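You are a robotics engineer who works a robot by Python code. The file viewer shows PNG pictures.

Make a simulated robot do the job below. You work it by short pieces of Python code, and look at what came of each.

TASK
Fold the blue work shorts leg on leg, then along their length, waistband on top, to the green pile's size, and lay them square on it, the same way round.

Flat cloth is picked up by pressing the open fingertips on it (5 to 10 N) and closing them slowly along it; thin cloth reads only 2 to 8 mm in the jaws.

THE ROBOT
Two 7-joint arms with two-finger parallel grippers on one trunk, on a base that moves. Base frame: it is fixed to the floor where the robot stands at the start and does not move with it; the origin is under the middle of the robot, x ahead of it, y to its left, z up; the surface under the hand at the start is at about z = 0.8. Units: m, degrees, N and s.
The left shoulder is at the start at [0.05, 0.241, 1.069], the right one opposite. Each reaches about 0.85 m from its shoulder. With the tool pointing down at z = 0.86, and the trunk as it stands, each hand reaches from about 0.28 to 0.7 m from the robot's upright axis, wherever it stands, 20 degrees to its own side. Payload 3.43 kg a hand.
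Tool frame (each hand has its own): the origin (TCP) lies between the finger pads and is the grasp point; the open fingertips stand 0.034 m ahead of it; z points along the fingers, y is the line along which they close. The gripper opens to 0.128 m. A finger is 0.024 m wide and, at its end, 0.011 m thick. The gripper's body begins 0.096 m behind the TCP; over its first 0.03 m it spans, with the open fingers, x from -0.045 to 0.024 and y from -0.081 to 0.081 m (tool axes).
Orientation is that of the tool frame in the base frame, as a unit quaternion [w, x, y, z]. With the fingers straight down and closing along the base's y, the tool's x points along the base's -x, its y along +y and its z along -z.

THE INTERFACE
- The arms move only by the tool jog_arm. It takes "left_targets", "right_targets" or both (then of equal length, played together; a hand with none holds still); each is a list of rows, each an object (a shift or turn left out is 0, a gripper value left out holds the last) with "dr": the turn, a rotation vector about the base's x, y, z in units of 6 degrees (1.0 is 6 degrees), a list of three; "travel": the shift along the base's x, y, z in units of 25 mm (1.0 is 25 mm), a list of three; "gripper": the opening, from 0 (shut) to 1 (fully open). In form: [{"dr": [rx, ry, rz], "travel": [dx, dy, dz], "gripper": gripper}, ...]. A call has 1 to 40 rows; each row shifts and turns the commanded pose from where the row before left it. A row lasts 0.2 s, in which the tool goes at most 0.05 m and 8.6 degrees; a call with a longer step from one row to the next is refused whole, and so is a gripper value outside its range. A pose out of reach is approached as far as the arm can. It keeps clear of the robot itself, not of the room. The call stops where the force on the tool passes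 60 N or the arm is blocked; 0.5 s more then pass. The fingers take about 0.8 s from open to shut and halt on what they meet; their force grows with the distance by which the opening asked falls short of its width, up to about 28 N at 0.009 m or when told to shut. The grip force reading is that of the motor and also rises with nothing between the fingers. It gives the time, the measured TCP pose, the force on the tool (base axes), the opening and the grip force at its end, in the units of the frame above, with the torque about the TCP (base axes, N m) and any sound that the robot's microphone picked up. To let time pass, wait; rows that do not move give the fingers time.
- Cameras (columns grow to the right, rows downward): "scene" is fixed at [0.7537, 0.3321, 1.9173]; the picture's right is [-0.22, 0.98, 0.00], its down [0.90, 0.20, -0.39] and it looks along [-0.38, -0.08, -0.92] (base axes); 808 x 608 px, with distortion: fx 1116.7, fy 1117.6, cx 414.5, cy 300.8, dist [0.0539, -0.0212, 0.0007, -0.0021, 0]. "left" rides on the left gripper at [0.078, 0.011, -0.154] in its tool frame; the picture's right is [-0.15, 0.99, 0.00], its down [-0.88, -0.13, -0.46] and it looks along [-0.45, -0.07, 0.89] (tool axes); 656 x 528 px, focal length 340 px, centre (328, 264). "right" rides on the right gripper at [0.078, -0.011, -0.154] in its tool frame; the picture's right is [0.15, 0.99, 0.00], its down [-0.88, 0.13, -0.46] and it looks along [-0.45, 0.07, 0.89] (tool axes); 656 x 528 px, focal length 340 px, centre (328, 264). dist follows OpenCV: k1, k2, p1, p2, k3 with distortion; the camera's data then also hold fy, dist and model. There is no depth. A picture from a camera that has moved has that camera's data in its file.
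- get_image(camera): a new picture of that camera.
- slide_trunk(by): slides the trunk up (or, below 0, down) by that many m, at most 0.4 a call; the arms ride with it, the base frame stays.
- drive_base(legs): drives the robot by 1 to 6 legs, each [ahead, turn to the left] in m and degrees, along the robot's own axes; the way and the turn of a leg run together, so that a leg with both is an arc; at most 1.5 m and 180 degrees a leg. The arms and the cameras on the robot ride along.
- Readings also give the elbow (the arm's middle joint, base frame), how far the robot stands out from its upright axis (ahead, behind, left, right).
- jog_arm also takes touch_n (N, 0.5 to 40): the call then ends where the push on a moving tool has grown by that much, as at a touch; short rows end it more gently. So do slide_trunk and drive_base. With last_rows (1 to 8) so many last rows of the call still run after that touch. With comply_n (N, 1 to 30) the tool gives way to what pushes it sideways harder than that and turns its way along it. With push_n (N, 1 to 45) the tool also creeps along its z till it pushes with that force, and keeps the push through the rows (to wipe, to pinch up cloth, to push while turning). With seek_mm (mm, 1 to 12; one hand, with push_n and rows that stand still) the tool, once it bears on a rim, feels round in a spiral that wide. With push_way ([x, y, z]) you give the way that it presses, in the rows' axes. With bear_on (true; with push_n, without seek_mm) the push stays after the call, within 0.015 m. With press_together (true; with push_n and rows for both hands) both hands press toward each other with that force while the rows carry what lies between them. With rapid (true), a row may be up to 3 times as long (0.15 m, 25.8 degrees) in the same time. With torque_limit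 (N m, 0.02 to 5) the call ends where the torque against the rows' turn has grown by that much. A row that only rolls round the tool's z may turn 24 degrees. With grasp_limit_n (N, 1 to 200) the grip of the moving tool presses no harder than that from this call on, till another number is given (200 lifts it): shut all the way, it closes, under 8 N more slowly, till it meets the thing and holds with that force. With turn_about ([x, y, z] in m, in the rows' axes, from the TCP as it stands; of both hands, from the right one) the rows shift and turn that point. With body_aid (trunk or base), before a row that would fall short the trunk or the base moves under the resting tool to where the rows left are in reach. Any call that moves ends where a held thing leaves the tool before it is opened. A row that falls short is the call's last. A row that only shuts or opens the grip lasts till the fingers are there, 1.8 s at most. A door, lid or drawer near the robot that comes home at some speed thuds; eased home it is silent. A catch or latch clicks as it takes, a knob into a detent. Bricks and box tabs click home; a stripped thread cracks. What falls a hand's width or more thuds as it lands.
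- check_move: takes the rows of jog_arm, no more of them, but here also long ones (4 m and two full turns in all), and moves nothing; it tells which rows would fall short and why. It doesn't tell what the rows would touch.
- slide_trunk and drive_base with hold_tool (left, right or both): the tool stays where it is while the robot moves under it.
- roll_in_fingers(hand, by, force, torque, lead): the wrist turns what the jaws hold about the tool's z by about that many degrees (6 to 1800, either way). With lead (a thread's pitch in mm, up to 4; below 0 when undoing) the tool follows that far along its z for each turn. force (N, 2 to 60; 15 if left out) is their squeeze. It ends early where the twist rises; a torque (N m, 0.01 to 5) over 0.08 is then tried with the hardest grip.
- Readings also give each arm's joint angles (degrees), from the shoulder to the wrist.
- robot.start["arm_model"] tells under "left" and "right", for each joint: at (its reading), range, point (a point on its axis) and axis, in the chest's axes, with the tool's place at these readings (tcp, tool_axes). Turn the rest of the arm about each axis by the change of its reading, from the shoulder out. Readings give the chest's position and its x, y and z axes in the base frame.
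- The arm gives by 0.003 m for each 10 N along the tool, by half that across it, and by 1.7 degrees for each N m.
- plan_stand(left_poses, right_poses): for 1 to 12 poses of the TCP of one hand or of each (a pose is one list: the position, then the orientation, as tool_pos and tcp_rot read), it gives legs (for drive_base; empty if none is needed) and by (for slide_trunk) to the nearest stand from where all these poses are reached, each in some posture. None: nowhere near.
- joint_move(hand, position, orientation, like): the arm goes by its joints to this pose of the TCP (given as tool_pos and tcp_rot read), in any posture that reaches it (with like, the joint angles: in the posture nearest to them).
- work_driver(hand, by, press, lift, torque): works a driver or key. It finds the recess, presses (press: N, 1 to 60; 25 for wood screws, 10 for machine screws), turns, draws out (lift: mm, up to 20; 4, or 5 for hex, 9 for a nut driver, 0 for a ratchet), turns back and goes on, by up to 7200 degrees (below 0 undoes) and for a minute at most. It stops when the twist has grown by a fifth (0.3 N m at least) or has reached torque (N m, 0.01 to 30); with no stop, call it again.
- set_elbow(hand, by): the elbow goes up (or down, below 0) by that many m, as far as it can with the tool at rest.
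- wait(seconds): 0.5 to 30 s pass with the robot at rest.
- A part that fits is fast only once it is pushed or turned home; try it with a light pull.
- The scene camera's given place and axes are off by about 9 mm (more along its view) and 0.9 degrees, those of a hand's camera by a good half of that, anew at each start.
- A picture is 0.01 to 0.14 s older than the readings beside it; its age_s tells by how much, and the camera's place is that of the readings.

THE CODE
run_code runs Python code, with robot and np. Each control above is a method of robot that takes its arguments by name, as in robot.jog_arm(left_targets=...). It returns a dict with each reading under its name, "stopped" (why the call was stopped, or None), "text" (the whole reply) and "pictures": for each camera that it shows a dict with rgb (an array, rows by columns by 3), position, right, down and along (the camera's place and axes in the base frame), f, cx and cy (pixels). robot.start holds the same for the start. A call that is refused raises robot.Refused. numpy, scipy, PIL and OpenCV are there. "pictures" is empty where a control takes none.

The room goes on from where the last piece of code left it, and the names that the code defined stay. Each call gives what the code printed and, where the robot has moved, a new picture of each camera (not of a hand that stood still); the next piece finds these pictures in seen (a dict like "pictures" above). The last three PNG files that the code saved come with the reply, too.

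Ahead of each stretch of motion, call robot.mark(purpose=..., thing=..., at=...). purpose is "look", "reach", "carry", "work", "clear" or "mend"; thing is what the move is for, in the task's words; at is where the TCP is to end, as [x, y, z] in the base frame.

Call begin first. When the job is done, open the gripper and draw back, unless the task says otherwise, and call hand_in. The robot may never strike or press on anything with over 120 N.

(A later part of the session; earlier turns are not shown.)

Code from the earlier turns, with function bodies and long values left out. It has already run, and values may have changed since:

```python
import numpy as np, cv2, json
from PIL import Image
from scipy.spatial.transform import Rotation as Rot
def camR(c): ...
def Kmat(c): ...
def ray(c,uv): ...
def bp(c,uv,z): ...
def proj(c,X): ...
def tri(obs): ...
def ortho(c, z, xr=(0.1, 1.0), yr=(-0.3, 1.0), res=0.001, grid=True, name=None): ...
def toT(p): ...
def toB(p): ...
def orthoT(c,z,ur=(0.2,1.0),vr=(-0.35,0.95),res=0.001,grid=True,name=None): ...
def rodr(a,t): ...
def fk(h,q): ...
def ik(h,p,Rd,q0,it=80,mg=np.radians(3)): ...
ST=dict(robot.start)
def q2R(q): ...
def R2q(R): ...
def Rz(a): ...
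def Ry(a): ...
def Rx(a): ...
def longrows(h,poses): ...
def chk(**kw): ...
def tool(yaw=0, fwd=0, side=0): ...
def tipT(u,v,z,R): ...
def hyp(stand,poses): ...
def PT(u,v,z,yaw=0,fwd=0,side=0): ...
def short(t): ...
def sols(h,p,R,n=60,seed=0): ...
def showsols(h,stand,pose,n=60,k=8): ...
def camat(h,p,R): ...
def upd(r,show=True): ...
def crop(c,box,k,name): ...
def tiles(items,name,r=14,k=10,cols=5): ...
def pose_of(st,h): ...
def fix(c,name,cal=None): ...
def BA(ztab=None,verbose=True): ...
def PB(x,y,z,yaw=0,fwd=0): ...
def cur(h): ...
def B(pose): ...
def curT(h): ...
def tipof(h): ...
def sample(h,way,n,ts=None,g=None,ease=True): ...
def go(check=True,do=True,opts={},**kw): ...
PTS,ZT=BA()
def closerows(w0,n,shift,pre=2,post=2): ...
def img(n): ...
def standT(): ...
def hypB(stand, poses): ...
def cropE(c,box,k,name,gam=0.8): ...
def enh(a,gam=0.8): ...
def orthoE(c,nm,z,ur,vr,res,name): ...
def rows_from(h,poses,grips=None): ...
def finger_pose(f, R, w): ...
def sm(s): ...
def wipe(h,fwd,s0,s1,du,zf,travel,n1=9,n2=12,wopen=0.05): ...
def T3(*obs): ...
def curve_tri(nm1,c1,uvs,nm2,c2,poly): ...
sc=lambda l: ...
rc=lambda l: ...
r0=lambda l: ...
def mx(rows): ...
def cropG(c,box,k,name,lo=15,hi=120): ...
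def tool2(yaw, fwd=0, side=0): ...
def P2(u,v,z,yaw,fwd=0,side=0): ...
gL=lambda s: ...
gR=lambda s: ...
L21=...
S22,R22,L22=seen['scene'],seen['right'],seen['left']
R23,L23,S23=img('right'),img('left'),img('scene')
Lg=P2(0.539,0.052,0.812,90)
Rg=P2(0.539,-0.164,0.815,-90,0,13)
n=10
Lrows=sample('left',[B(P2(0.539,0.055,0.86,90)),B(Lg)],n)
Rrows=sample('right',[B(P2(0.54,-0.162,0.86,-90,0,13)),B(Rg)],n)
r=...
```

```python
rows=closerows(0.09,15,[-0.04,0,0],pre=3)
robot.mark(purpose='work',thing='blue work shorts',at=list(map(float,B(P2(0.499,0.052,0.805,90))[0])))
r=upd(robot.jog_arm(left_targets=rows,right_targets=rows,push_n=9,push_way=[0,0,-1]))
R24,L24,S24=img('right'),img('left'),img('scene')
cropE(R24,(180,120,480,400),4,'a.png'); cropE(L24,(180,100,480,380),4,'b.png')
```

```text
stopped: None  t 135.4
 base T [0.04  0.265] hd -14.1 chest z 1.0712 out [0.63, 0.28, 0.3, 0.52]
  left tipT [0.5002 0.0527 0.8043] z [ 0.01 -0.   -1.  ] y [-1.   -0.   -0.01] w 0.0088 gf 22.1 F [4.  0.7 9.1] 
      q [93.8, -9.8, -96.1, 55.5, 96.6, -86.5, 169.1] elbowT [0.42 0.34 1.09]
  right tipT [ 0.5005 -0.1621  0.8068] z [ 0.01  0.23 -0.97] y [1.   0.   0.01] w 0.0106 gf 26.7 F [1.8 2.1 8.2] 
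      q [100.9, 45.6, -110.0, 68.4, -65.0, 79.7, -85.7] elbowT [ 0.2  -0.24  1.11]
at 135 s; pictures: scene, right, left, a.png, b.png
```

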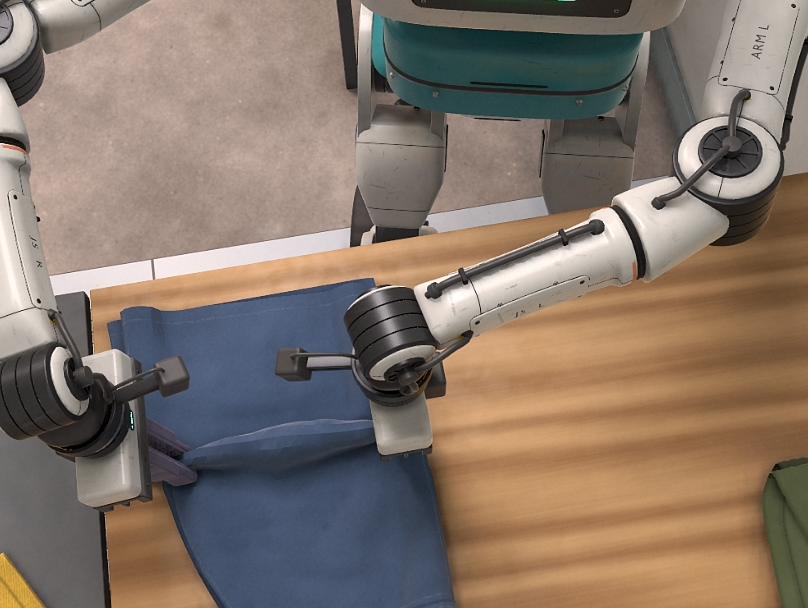

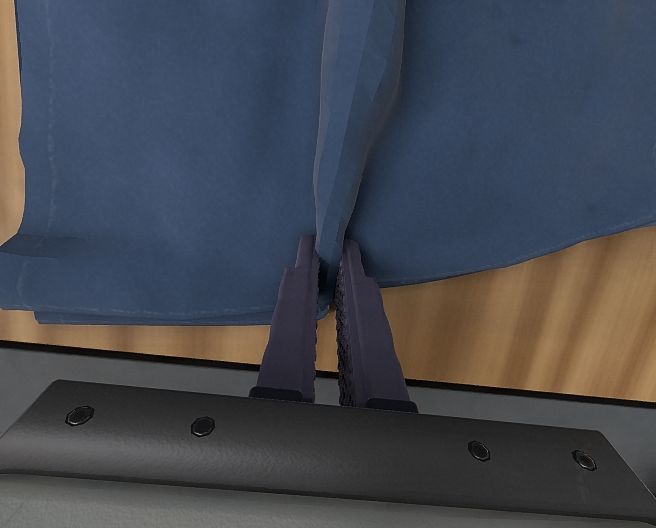

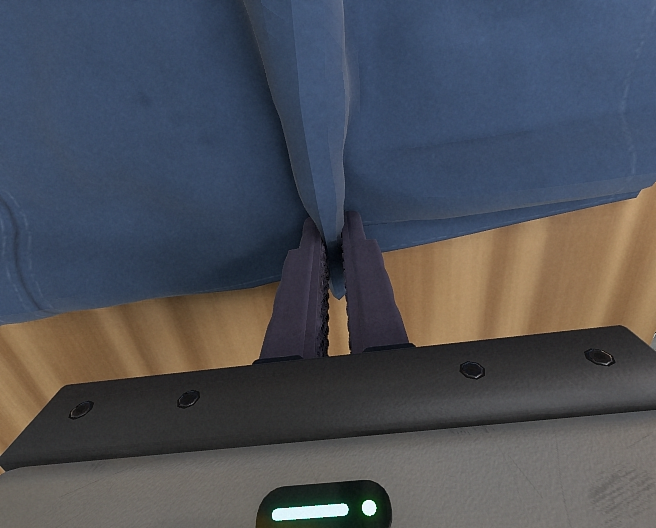

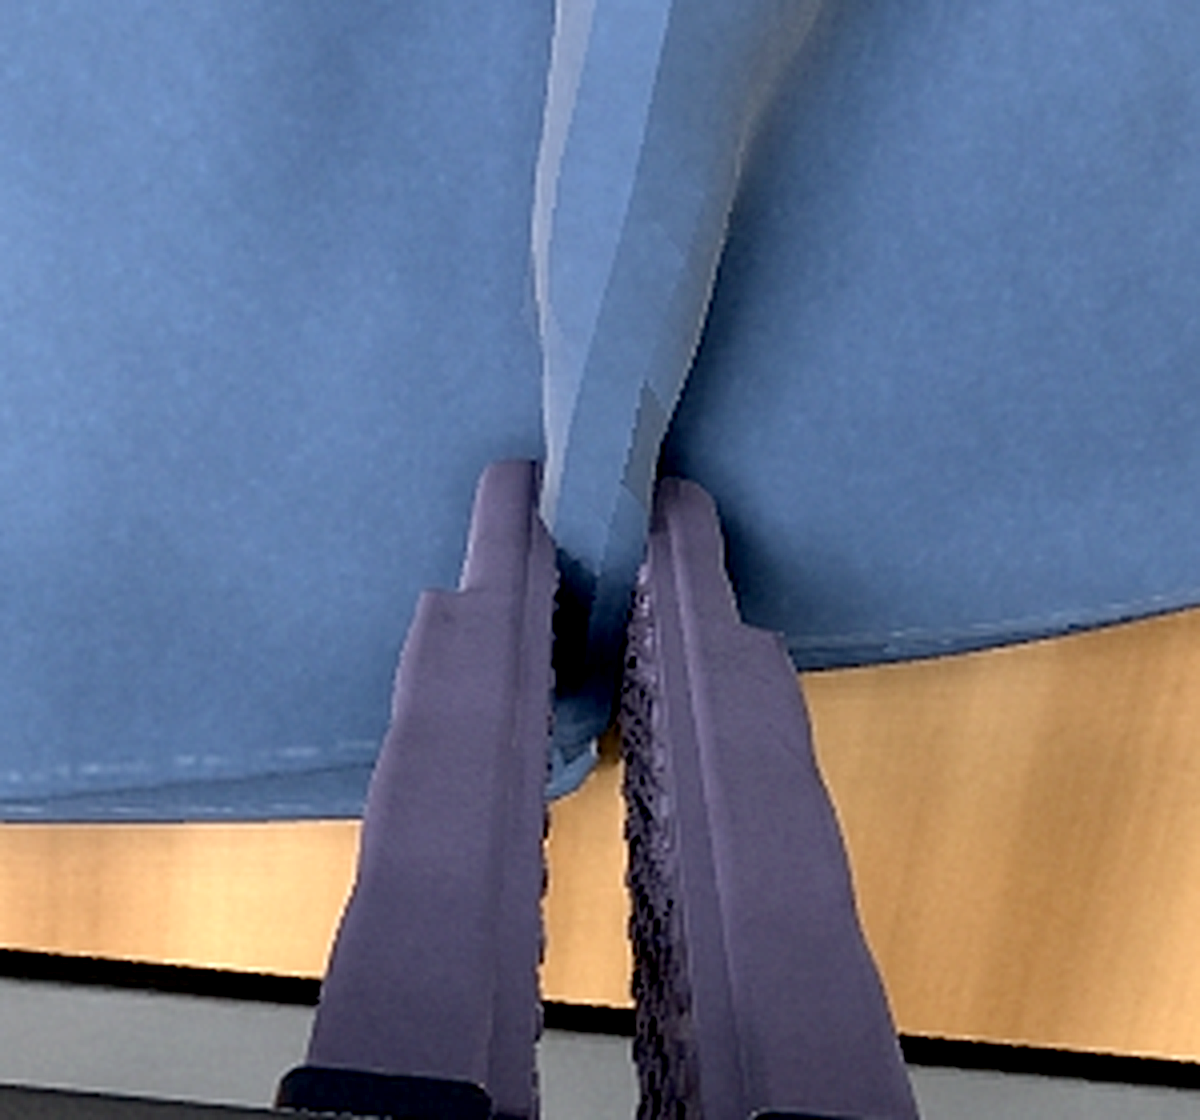

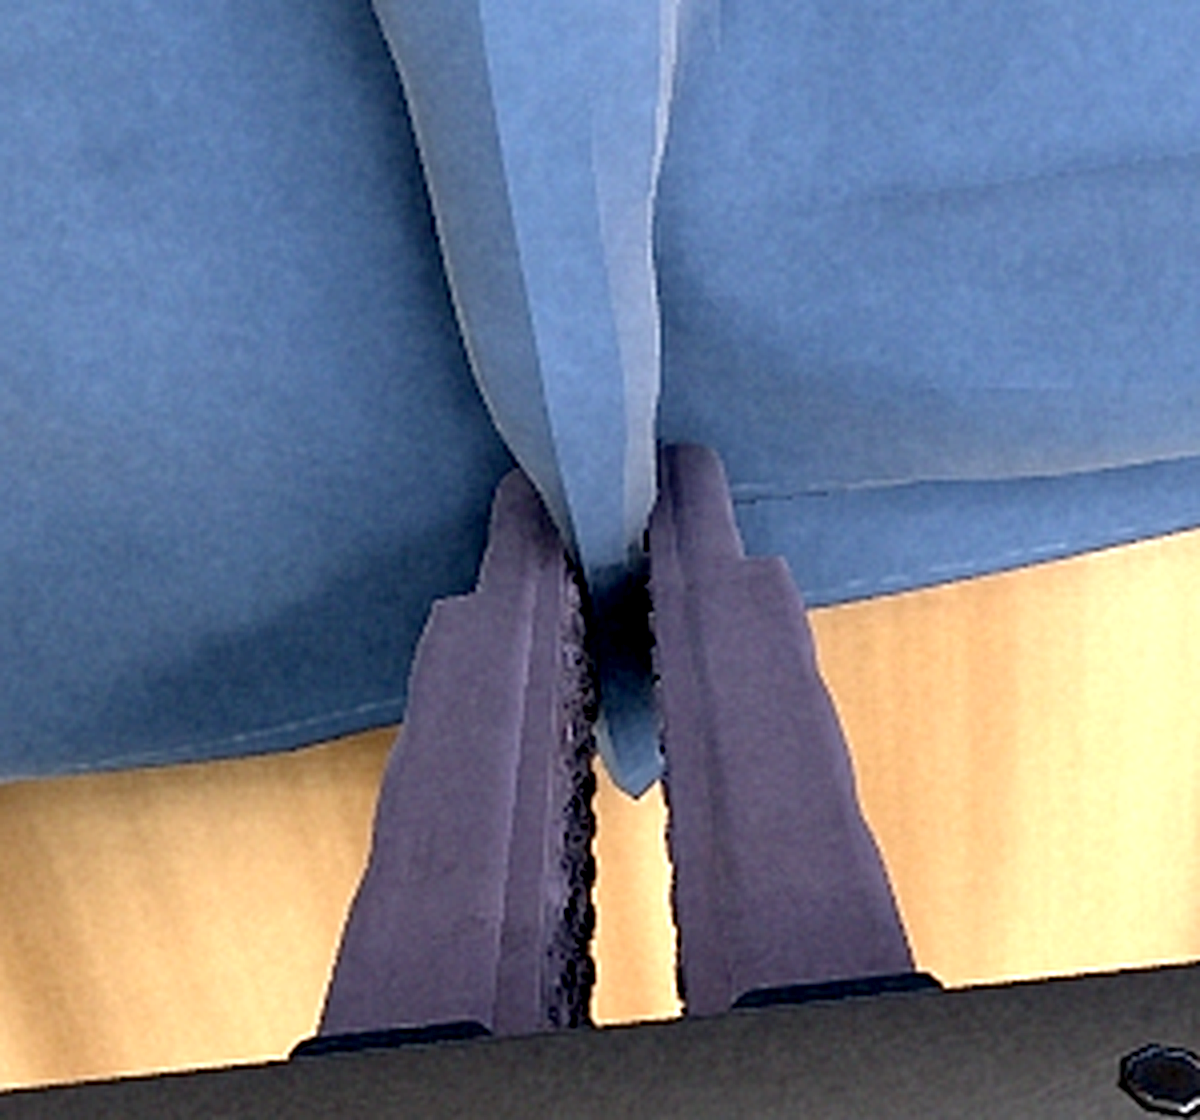

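```python
print(ST['trunk travel left (down, up)'])
robot.mark(purpose='work',thing='blue work shorts',at=list(map(float,B(P2(0.50,0.052,0.96,90))[0])))
r=upd(robot.slide_trunk(by=0.155))
R25,L25,S25=img('right'),img('left'),img('scene')
cropE(S25,(60,250,500,608),3,'a.png')
```

```text
[-0.242, 0.159]
stopped: None  t 137.8
 base T [0.04  0.265] hd -14.1 chest z 1.2278 out [0.63, 0.28, 0.3, 0.52]
  left tipT [0.4987 0.0524 0.954 ] z [-0.  0. -1.] y [-1. -0.  0.] w 0.0083 gf 21.4 F [ 0.4 -0.2 -0.8] 
      q [93.1, -9.9, -96.3, 55.4, 96.6, -86.3, 169.0] elbowT [0.42 0.34 1.24]
  right tipT [ 0.4987 -0.1634  0.9561] z [ 0.    0.23 -0.97] y [1. 0. 0.] w 0.0099 gf 24.6 F [-0.1  0.9 -0.2] 
      q [100.0, 45.6, -109.6, 68.4, -65.6, 79.7, -85.6] elbowT [ 0.2  -0.24  1.26]
at 138 s; pictures: scene, right, left, a.png
```

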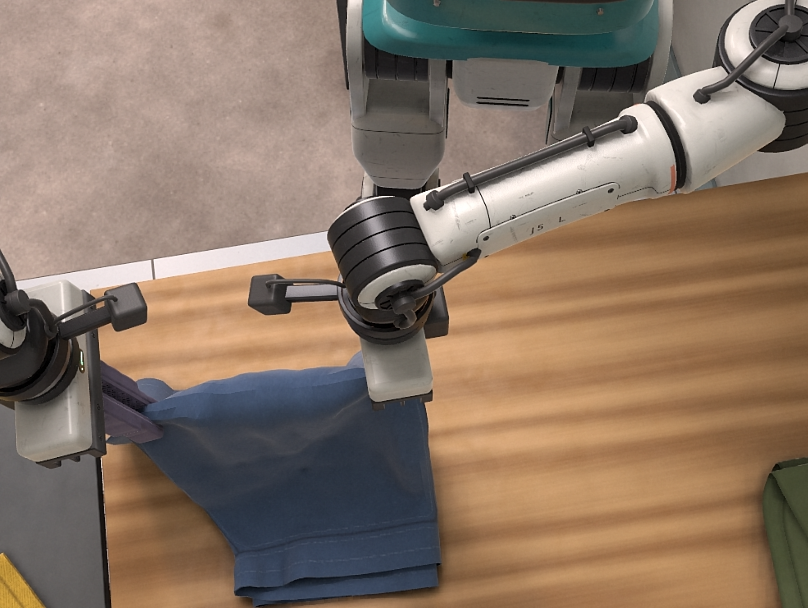

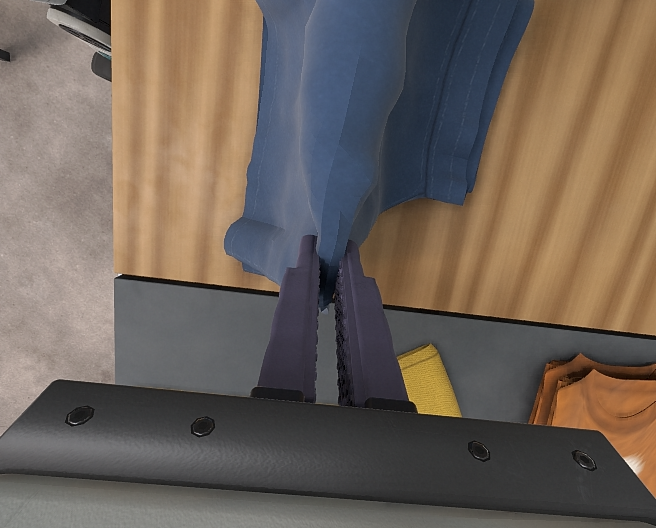

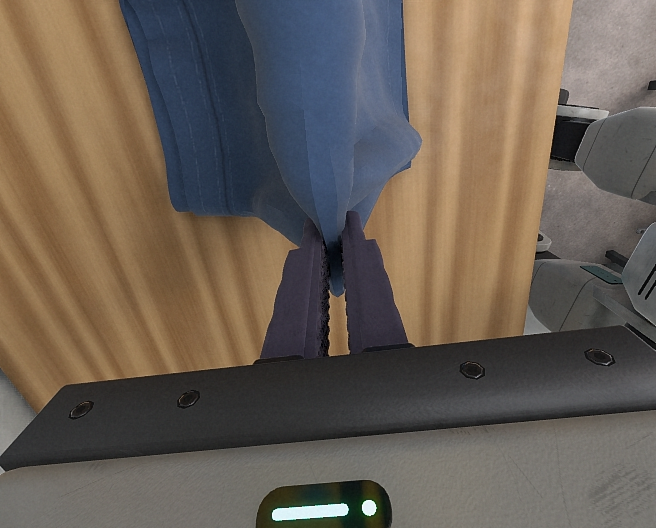

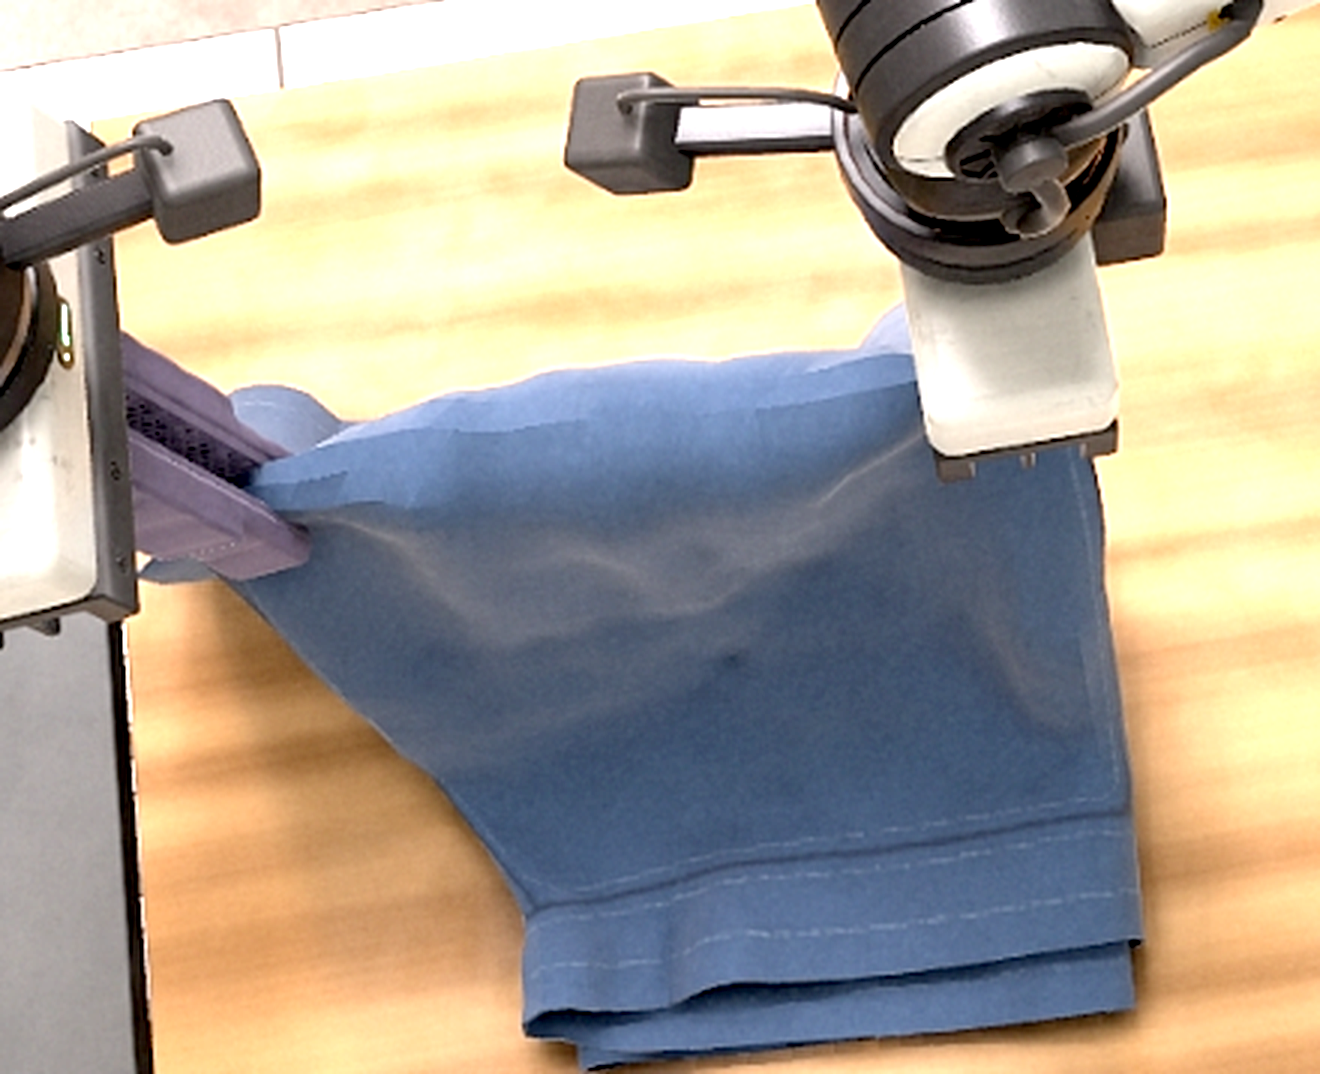

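```python
now=standT()
def RP(x,y,z,yaw,fwd,side,st=None):
    st=st or now; R=Rz(st[2])@tool2(yaw,fwd,side); t=Rz(st[2])@np.array([x,y,z])+[st[0],st[1],0]
    return (t-0.034*R[:,2],R)
Lm=RP(0.68,0.10,1.10,90,45,10); Rm=RP(0.68,-0.1155,1.10,-90,45,22)
n=24
Lrows=sample('left',[B(P2(0.535,0.075,1.05,88,12,4)),B(Lm)],n,ts=[0.4,1])
Rrows=sample('right',[B(P2(0.53,-0.141,1.05,-92,12,17)),B(Rm)],n,ts=[0.4,1])
# spacing of the fingertips along the way
def tips(h,rows):
    p,R=cur(h);o=[]
    for r in rows:
        p=p+np.array(r['travel'])*0.025;R=Rot.from_rotvec(np.radians(np.array(r['dr'])*6)).as_matrix()@R;o.append(toT(p+0.034*R[:,2]))
    return np.array(o)
print(np.round(np.linalg.norm(tips('left',Lrows)-tips('right',Rrows),axis=1),3)[::3])
robot.mark(purpose='carry',thing='blue work shorts',at=list(map(float,B(P2(0.645,0.649,0.843,90,55,10))[0])))
r=go(left=Lrows,right=Rrows)
```

```text
[0.216 0.216 0.216 0.216 0.216 0.215 0.215 0.215]
steps {'left': (0.019, 3.2), 'right': (0.016, 3.2)}
stopped: None  t 143.5
 base T [0.04  0.265] hd -14.1 chest z 1.2256 out [0.69, 0.28, 0.38, 0.5]
  left tipT [0.7239 0.1967 1.1006] z [ 0.72 -0.01 -0.69] y [-0.68  0.17 -0.71] w 0.0078 gf 19.8 F [ 0.1 -0.4  0.1] 
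      q [111.2, 16.2, -108.6, 83.5, 65.0, -73.3, 167.2] elbowT [0.44 0.48 1.33]
  right tipT [ 0.6714 -0.0116  1.1004] z [ 0.72  0.2  -0.66] y [ 0.69 -0.17  0.7 ] w 0.0094 gf 23.8 F [ 0.5 -0.3  0.6] 
      q [108.7, 39.9, -107.3, 90.9, -97.6, 39.5, -39.8] elbowT [ 0.22 -0.22  1.3 ]
at 144 s; pictures: scene, right, left
```

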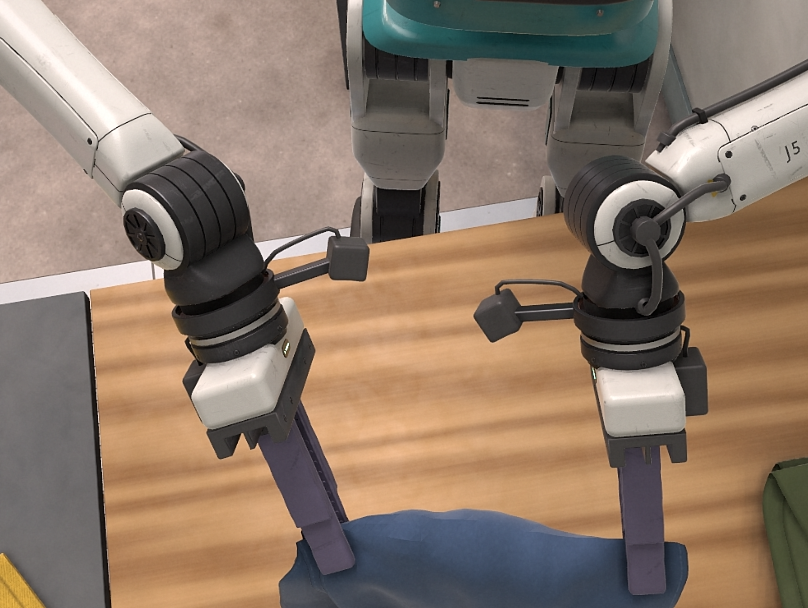

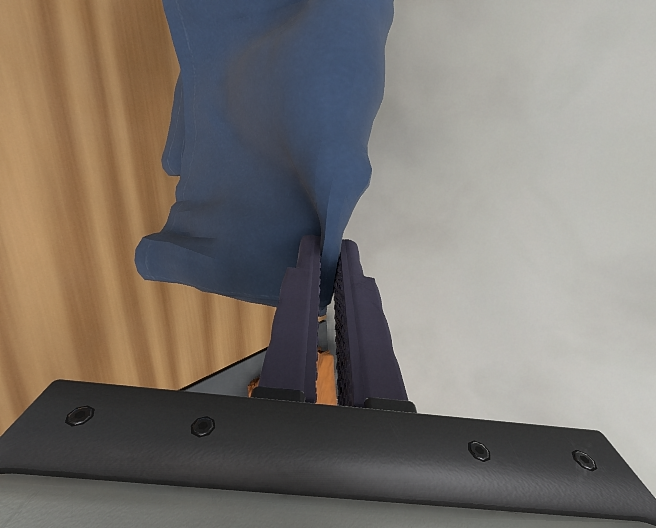

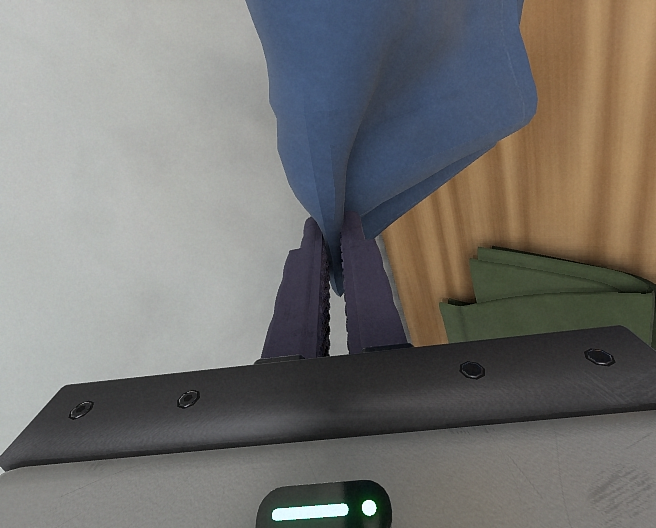

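```python
R26,L26,S26=seen['right'],seen['left'],seen['scene']
r=upd(robot.set_elbow(hand='left',by=-0.28)); print(r['text'][:200])
```

```text
stopped: None  t 147.3
 base T [0.04  0.265] hd -14.1 chest z 1.2264 out [0.69, 0.28, 0.3, 0.5]
  left tipT [0.7236 0.1967 1.1001] z [ 0.72 -0.01 -0.7 ] y [-0.68  0.17 -0.71] w 0.0078 gf 19.8 F [ 0.5 -0.8  0.7] 
      q [55.7, -13.9, -18.8, 83.5, -18.8, -101.2, 108.3] elbowT [0.38 0.34 1.07]
  right tipT [ 0.6713 -0.0117  1.1002] z [ 0.72  0.21 -0.66] y [ 0.69 -0.17  0.7 ] w 0.0094 gf 23.3 F [ 1.  -0.1  1.4] 
      q [108.8, 39.9, -107.6, 90.9, -97.5, 39.3, -39.8] elbowT [ 0.22 -0.22  1.3 ]
t: 147.3
left_tool_pos: [0.5666, 0.4545, 1.1238]
left_tcp_rot: [-0.341, 0.72, -0.574, 0.189]
left_force: [0.8, -0.5, 0.7]
left_torque: [-0.33, 0.45, -0.04]
left_width: 0.0078
left_gripper_force: 19.8
at 147 s; pictures: scene
```

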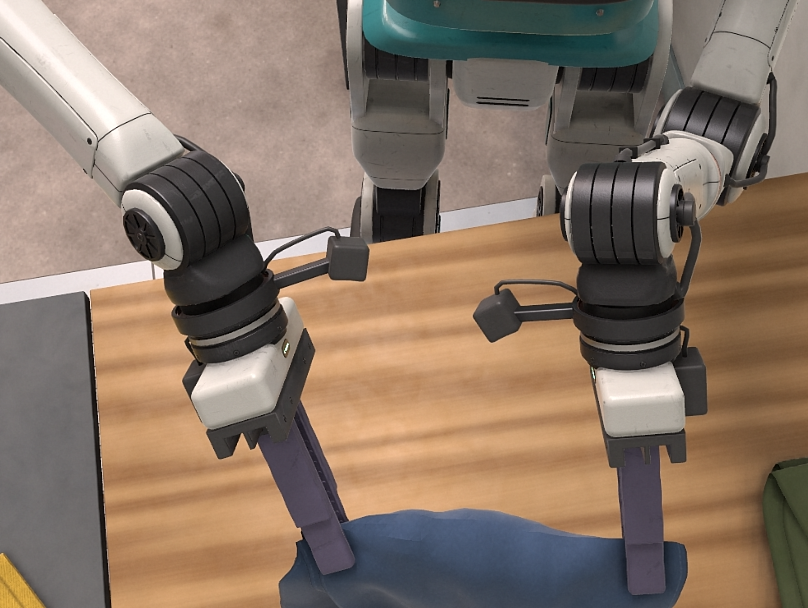

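```python
def at_dist(nm,c,uv,h,d):
    c=fix(c,nm); o=toT(c['position']); r=toT(ray(c,uv)[0]); t=tipof(h)
    b=(o-t)@r; q=b*b-((o-t)@(o-t)-d*d)
    if q<0: return None
    X=o+r*(-b+np.sqrt(q)); return np.round(Rz(-standT()[2])@(X-t),3)
print('hem outer',at_dist('right',R26,(140,278),'right',0.17),at_dist('right',R26,(137,245),'right',0.165))
print('waist outer?',at_dist('right',R26,(170,175),'right',0.23))
print('hem inner',at_dist('left',L26,(535,118),'left',0.165))
cropE(R26,(110,0,410,330),4,'a.png'); cropE(L26,(230,0,560,310),4,'b.png')
now=standT()
for hd in(9,11,13):
    st=(now[0],now[1],hd,now[3])
    path=[(0.80,-0.04,1.09,55),(0.86,0,1.08,60),(0.845,0,1.03,60),(0.75,0,0.93,57),(0.645,0,0.843,55),(0.58,0,0.845,55)]
    Lp=[P2(u,0.649+dv,z,90,f,10) for u,dv,z,f in path]; Rp=[P2(u,0.4335+dv,z,-90,f,22) for u,dv,z,f in path]
    print(hd,short(chk(left=hypB(st,Lp),right=hypB(st,Rp))))
```

```text
hem outer [-0.047 -0.042 -0.158] [-0.052 -0.015 -0.156]
waist outer? [-0.003  0.052 -0.224]
hem inner [-0.049 -0.025 -0.156]
9 OK
11 OK
13 OK
at 148 s; pictures: scene, a.png, b.png
```

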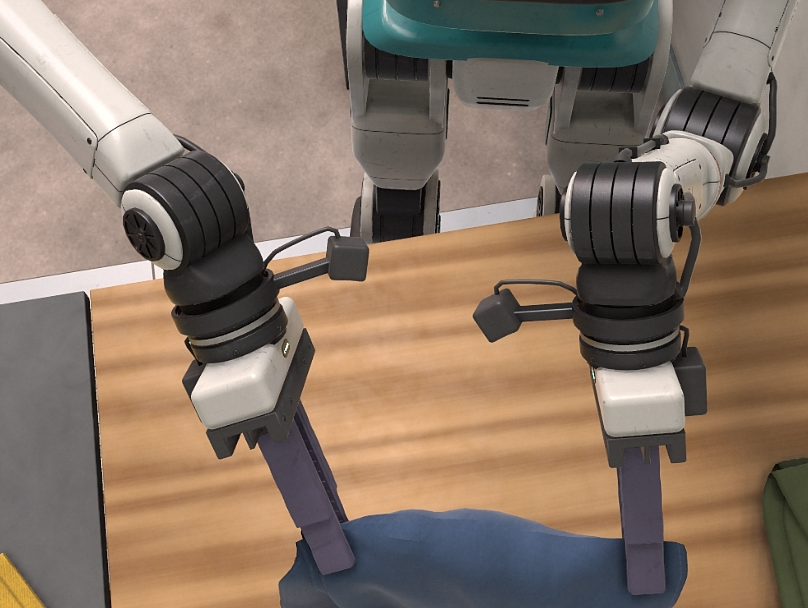

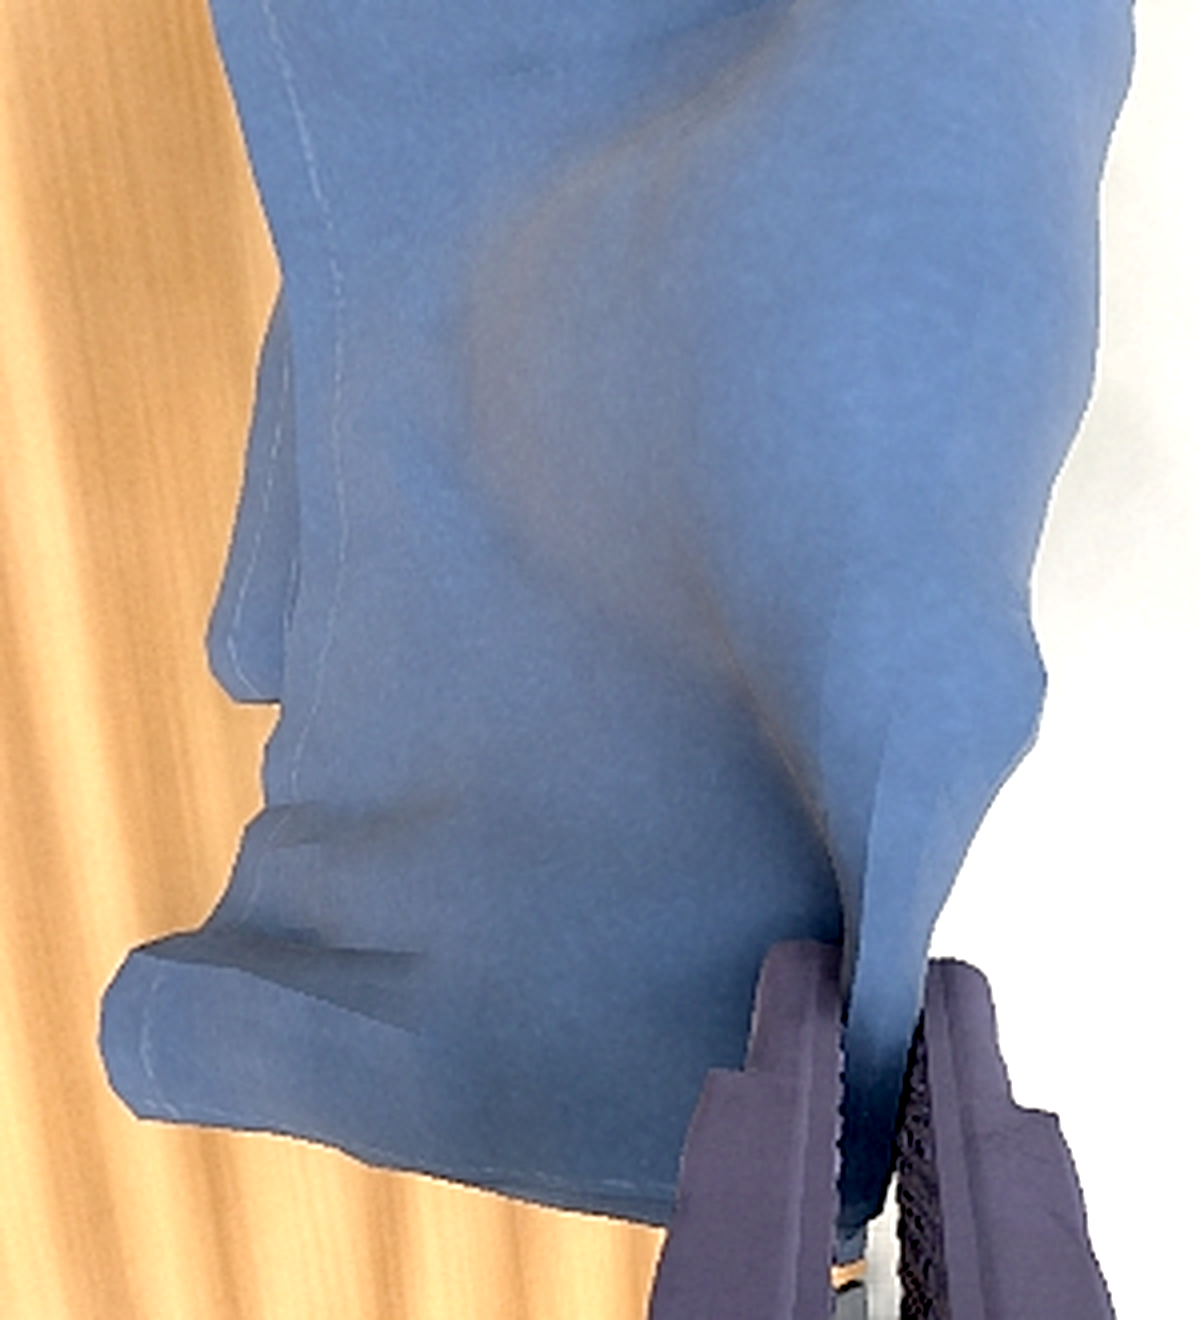

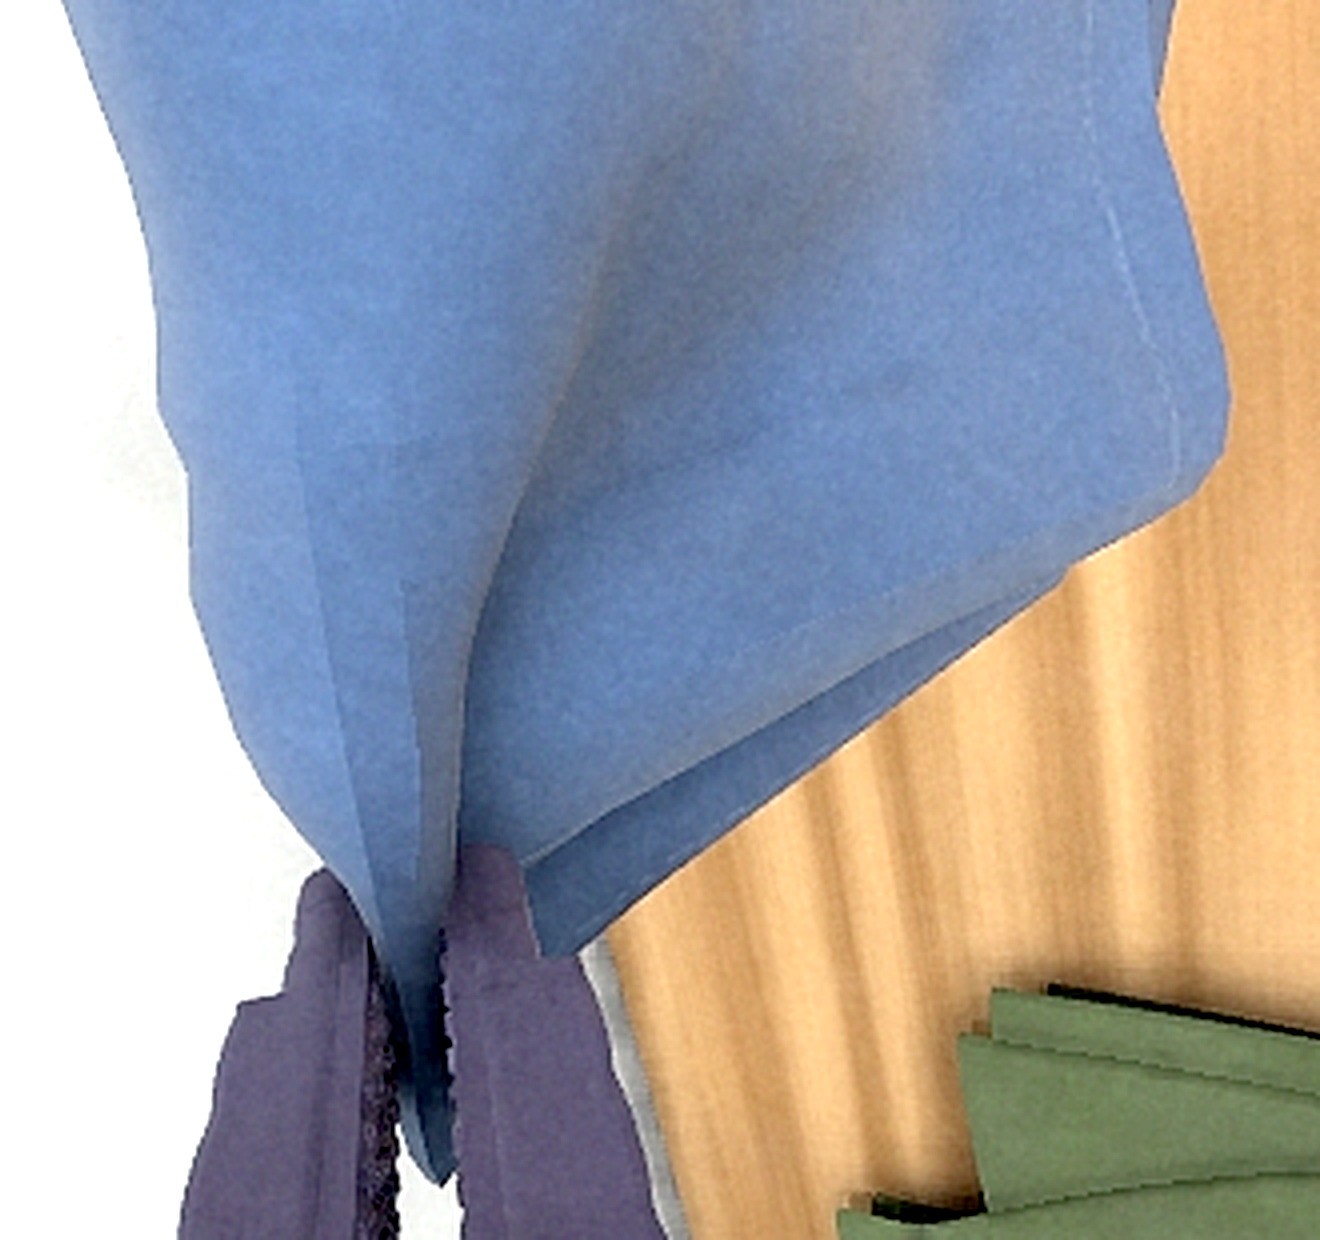

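```python
now=standT()
for hd in(8,10,12,14):
  for ut,f0 in((0.88,68),(0.895,72),(0.895,80),(0.905,80)):
    st=(now[0],now[1],hd,now[3])
    path=[(0.80,-0.04,1.095,58),(ut,0,1.085,f0),(ut-0.003,0,1.06,f0),(0.865,0,1.023,f0-3),(0.83,0,0.985,f0-6),(0.765,0,0.963,62),(0.70,0,0.903,58),(0.645,0,0.843,55),(0.58,0,0.845,55)]
    Lp=[P2(u,0.649+dv,z,90,f,10) for u,dv,z,f in path]; Rp=[P2(u,0.4335+dv,z,-90,f,22) for u,dv,z,f in path]
    print(hd,ut,f0,short(chk(left=hypB(st,Lp),right=hypB(st,Rp)))[:150])
```

```text
8 0.88 68 OK
8 0.895 72 right hand would fall short: row 2, 3 (row 2: the arm is stretched; short by 0.004 m and 1.0 degrees; another posture of the arm reaches the last pose
8 0.895 80 right hand would fall short: row 3 (row 3: the arm is stretched; short by 0.009 m and 0.0 degrees; another posture of the arm reaches the last pose; w
8 0.905 80 right hand would fall short: row 2, 3 (row 2: the arm is stretched; short by 0.009 m and 2.0 degrees; another posture of the arm reaches the last pose
10 0.88 68 OK
10 0.895 72 OK
10 0.895 80 right hand would fall short: row 5 (row 5: joint 3, 5 at its end (1 is at the shoulder); short by 0.008 m and 1.0 degrees; another posture of the arm 
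10 0.905 80 right hand would fall short: row 3, 5 (row 3: joint 3 at its end (1 is at the shoulder); short by 0.009 m and 0.0 degrees; another posture of the arm 
12 0.88 68 OK
12 0.895 72 OK
12 0.895 80 right hand would fall short: row 5 (row 5: joint 3, 5 at its end (1 is at the shoulder); short by 0.049 m and 3.0 degrees; another posture of the arm 
12 0.905 80 left hand would fall short: row 2, 3 (row 2: the arm is stretched; short by 0.007 m and 1.0 degrees; another posture of the arm reaches the last pose;
14 0.88 68 OK
14 0.895 72 left hand would fall short: row 2, 3 (row 2: the arm is stretched; short by 0.011 m and 1.0 degrees; another posture of the arm reaches the last pose;
14 0.895 80 left hand would fall short: row 2, 3 (row 2: the arm is stretched; short by 0.005 m and 1.0 degrees; another posture of the arm reaches the last pose;
14 0.905 80 left hand would fall short: row 2, 3 (row 2: the arm is stretched; short by 0.016 m and 3.0 degrees; another posture of the arm reaches the last pose;
at 148 s; pictures: scene
```

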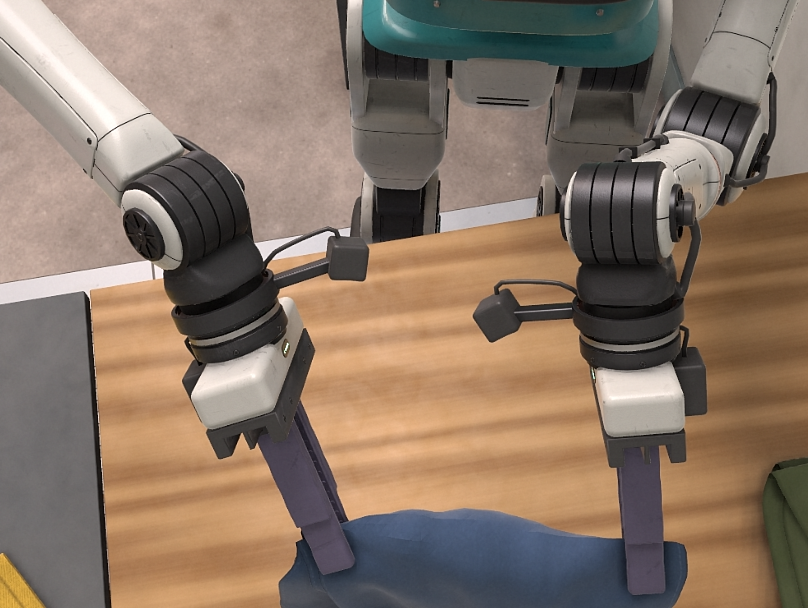

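```python
print(standT(), tipof('left'), tipof('right'))
```

```text
(np.float64(0.039706998402005644), np.float64(0.265273169163229), -14.1, 0.1572) [0.72355896 0.19674252 1.1001374 ] [ 0.67132896 -0.01167407  1.10021581]
at 148 s; pictures: none, as the robot has not moved
```

```python
S0=img('scene');L0=img('left');R0=img('right')
Image.fromarray(S0['rgb']).save('a.png');Image.fromarray(enh(L0['rgb'])).save('b.png');Image.fromarray(enh(R0['rgb'])).save('c.png')
print({k:ST[k] for k in ST if k not in ('text',)})
```

```text
{'stopped': None, 't': 147.3, 'left_tool_pos': [0.5666, 0.4545, 1.1238], 'left_tcp_rot': [-0.341, 0.72, -0.574, 0.189], 'left_force': [0.8, -0.5, 0.7], 'left_torque': [-0.33, 0.45, -0.04], 'left_width': 0.0078, 'left_gripper_force': 19.8, 'left_joint angles': [55.7, -13.9, -18.8, 83.5, -18.8, -101.2, 108.3], 'left_elbow': [0.213, 0.465, 1.073], 'right_tool_pos': [0.6026, 0.2355, 1.1226], 'right_tcp_rot': [0.108, 0.535, 0.737, 0.399], 'right_force': [1.0, 0.3, 1.4], 'right_torque': [-0.4, 0.3, 0.06], 'right_width': 0.0094, 'right_gripper_force': 23.3, 'right_joint angles': [108.8, 39.9, -107.6, 90.9, -97.5, 39.3, -39.8], 'right_elbow': [0.285, -0.117, 1.301], 'trunk travel left (down, up)': [-0.397, 0.004], 'robot x, y, heading': [-0.0671, 0.2597, 8.9], 'stands out': [0.69, 0.28, 0.3, 0.5], 'chest position': [-0.0658, 0.2591, 1.2264], 'chest axes': [[0.9879, 0.1551, -0.0004], [-0.1551, 0.9879, -0.0002], [0.0004, 0.0002, 1.0]], 'pictures': {'scene': {'position': array([0.7537, 0.3321, 1.9173]), 'right': array([-0.2191,  0.9757,  0.    ]), 'down': array([ 0.9002,  0.2021, -0.3857]), 'along': array([-0.3764, -0.0845, -0.9226]), 'f': 1116.7, 'cx': 414.5, 'cy': 300.8, 'fy': 1117.6, 'dist': array([ 0.0539, -0.0212,  0.0007, -0.0021,  0.    ]), 'model':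 'radial', 'age_s': 0.038, 'rgb': array([[[164, 152, 144],
        [153, 143, 133],
        [150, 139, 131],
        ...,
        [165, 156, 147],
        [165, 156, 147],
        [165, 156, 149]],

       [[176, 160, 151],
        [172, 158, 148],
        [165, 152, 143],
        ...,
        [162, 153, 144],
        [162, 153, 145],
        [164, 155, 146]],

       [[179, 159, 150],
        [176, 157, 147],
        [178, 160, 150],
        ...,
        [160, 151, 143],
        [161, 152, 144],
        [162, 154, 145]],

       ...,

       [[207, 160,  65],
        [209, 160,  63],
        [218, 169,  71],
        ...,
        [ 75,  77,  54],
        [ 77,  79,  56],
        [ 78,  82,  57]],

       [[203, 157,  62],
        [215, 166,  70],
        [217, 168,  71],
        ...,
        [ 73,  76,  53],
        [ 77,  80,  56],
        [ 78,  82,  56]],

       [[205, 160,  64],
        [204, 156,  61],
        [217, 169,  72],
        ...,
        [ 69,  74,  50],
        [ 76,  80,  55],
        [ 78,  84,  57]]], shape=(608, 808, 3), dtype=uint8)}, 'right': {'position': array([0.2892, 0.054 , 1.2615]), 'right': array([-0.1459,  0.9893,  0.0035]), 'down': array([0.8805, 0.1282, 0.4562]), 'along': array([ 0.451 ,  0.0697, -0.8898]), 'f': 339.8, 'cx': 328.0, 'cy': 264.0, 'age_s': 0.029, 'rgb': array([[[143, 130, 123],
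        [146, 133, 126],
        [145, 133, 126],
        ...,
        [136, 133, 129],
        [136, 132, 126],
        [136, 132, 123]],

       [[145, 133, 126],
        [147, 134, 127],
        [149, 136, 129],
        ...,
        [143, 130, 116],
        [128, 111,  94],
        [ 97,  78,  58]],

       [[140, 127, 120],
        [149, 135, 128],
        [149, 135, 127],
        ...,
        [119,  92,  68],
        [123,  94,  67],
        [131, 100,  71]],

       ...,

       [[167, 165, 160],
        [166, 163, 158],
        [164, 161, 157],
        ...,
        [ 66,  65,  64],
        [ 48,  47,  46],
        [ 32,  32,  31]],

       [[164, 161, 157],
        [164, 161, 157],
        [163, 160, 157],
        ...,
        [ 81,  79,  78],
        [ 75,  74,  74],
        [ 73,  73,  73]],

       [[161, 159, 155],
        [162, 159, 156],
        [164, 162, 159],
        ...,
        [ 79,  78,  76],
        [ 71,  71,  70],
        [ 67,  66,  66]]], shape=(528, 656, 3), dtype=uint8)}, 'left': {'position': array([0.1899, 0.4124, 1.2764]), 'right': array([0.1455, 0.9894, 0.0021]), 'down': array([ 0.879 , -0.1303,  0.4588]), 'along': array([ 0.4541, -0.0648, -0.8885]), 'f': 339.8, 'cx': 328.0, 'cy': 264.0, 'age_s': 0.028, 'rgb': array([[[ 42,  78,  82],
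        [ 39,  77,  80],
        [ 38,  75,  79],
        ...,
        [177, 141,  95],
        [175, 140,  95],
        [177, 144,  97]],

       [[ 38,  76,  81],
        [ 39,  78,  80],
        [ 37,  75,  77],
        ...,
        [180, 143,  98],
        [182, 147, 101],
        [181, 147, 103]],

       [[ 38,  76,  79],
        [ 38,  76,  79],
        [ 38,  75,  80],
        ...,
        [183, 147, 103],
        [184, 147, 102],
        [184, 149, 104]],

       ...,

       [[173, 175, 171],
        [176, 177, 174],
        [173, 174, 172],
        ...,
        [142, 141, 135],
        [137, 136, 130],
        [134, 133, 127]],

       [[173, 176, 174],
        [174, 175, 173],
        [174, 174, 173],
        ...,
        [142, 144, 136],
        [137, 137, 130],
        [135, 134, 128]],

       [[172, 173, 172],
        [171, 171, 169],
        [172, 170, 169],
        ...,
        [136, 136, 129],
        [137, 138, 130],
        [137, 137, 132]]], shape=(528, 656, 3), dtype=uint8)}}, 'arm_model': {'left': {'at': [23.05, 136.32, 1.81, 106.86, 140.46, -101.47, 13.19], 'range': [[-66.0, 170.0], [-23.0, 147.0], [-147.0, 147.0], [2.0, 144.0], [-164.0, 164.0], [-115.0, 115.0], [-172.0, 172.0]], 'point': [[0.05, 0.1768, 0.0], [0.05, 0.2412, 0.0], [0.0237, 0.3054, 0.0619], [-0.0196, 0.4548, 0.2145], [0.0719, 0.4465, 0.2489], [0.2665, 0.4012, 0.2899], [0.2667, 0.4012, 0.2349]], 'axis': [[0.0, -1.0, 0.0], [0.9202, 0.0, 0.3915], [0.2832, -0.6906, -0.6655], [0.2994, 0.7229, -0.6227], [-0.9541, 0.2222, -0.2007], [-0.2266, -0.974, -0.0011], [-0.0021, -0.0007, 1.0]], 'slides': [False, False, False, False, False, False, False], 'tcp': [0.267, 0.4014, 0.0539], 'tool_axes': [[-1.0, -0.0016, -0.0021], [-0.0016, 1.0, 0.0007], [0.0021, 0.0007, -1.0]]}, 'right': {'at': [135.2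, -1.63, -95.91, 70.68, -44.83, 98.34, -106.62], 'range': [[-66.0, 170.0], [-23.0, 147.0], [-147.0, 147.0], [2.0, 144.0], [-164.0, 164.0], [-115.0, 115.0], [-172.0, 172.0]], 'point': [[0.05, -0.1767, 0.0], [0.05, -0.2411, 0.0], [0.1155, -0.2385, 0.066], [0.2694, -0.2124, 0.218], [0.3095, -0.1275, 0.2461], [0.3673, 0.0658, 0.2762], [0.3672, 0.066, 0.2212]], 'axis': [[0.0, -1.0, 0.0], [0.7096, 0.0, -0.7047], [0.7044, 0.0284, 0.7093], [-0.7078, 0.103, 0.6988], [0.2832, 0.9477, 0.1472], [-0.9582, 0.286, 0.0022], [-0.0015, 0.0026, -1.0]], 'slides': [False, False, False, False, False, False, False], 'tcp': [0.367, 0.0664, 0.0402], 'tool_axes': [[-1.0, 0.0, 0.0015], [0.0, 1.0, 0.0026], [-0.0015, 0.0026, -1.0]]}}, "left joints allow a turn about the tool's z of": [340.0, -60.0], "right joints allow a turn about the tool's z of": [210.0, -130.0], 'stops so far': 1, 'stopped in leg 1': "the robot was blocked (the scanner: something stands in the base's way); the commanded pose is now the measured one", 'left_mean force': [3.4, 2.18, 9.09], 'right_mean force': [0.68, 2.46, 8.25], 'left hand out of reach, approached as far as the arm can': 'row 1'}
at 148 s; pictures: a.png, b.png, c.png
```

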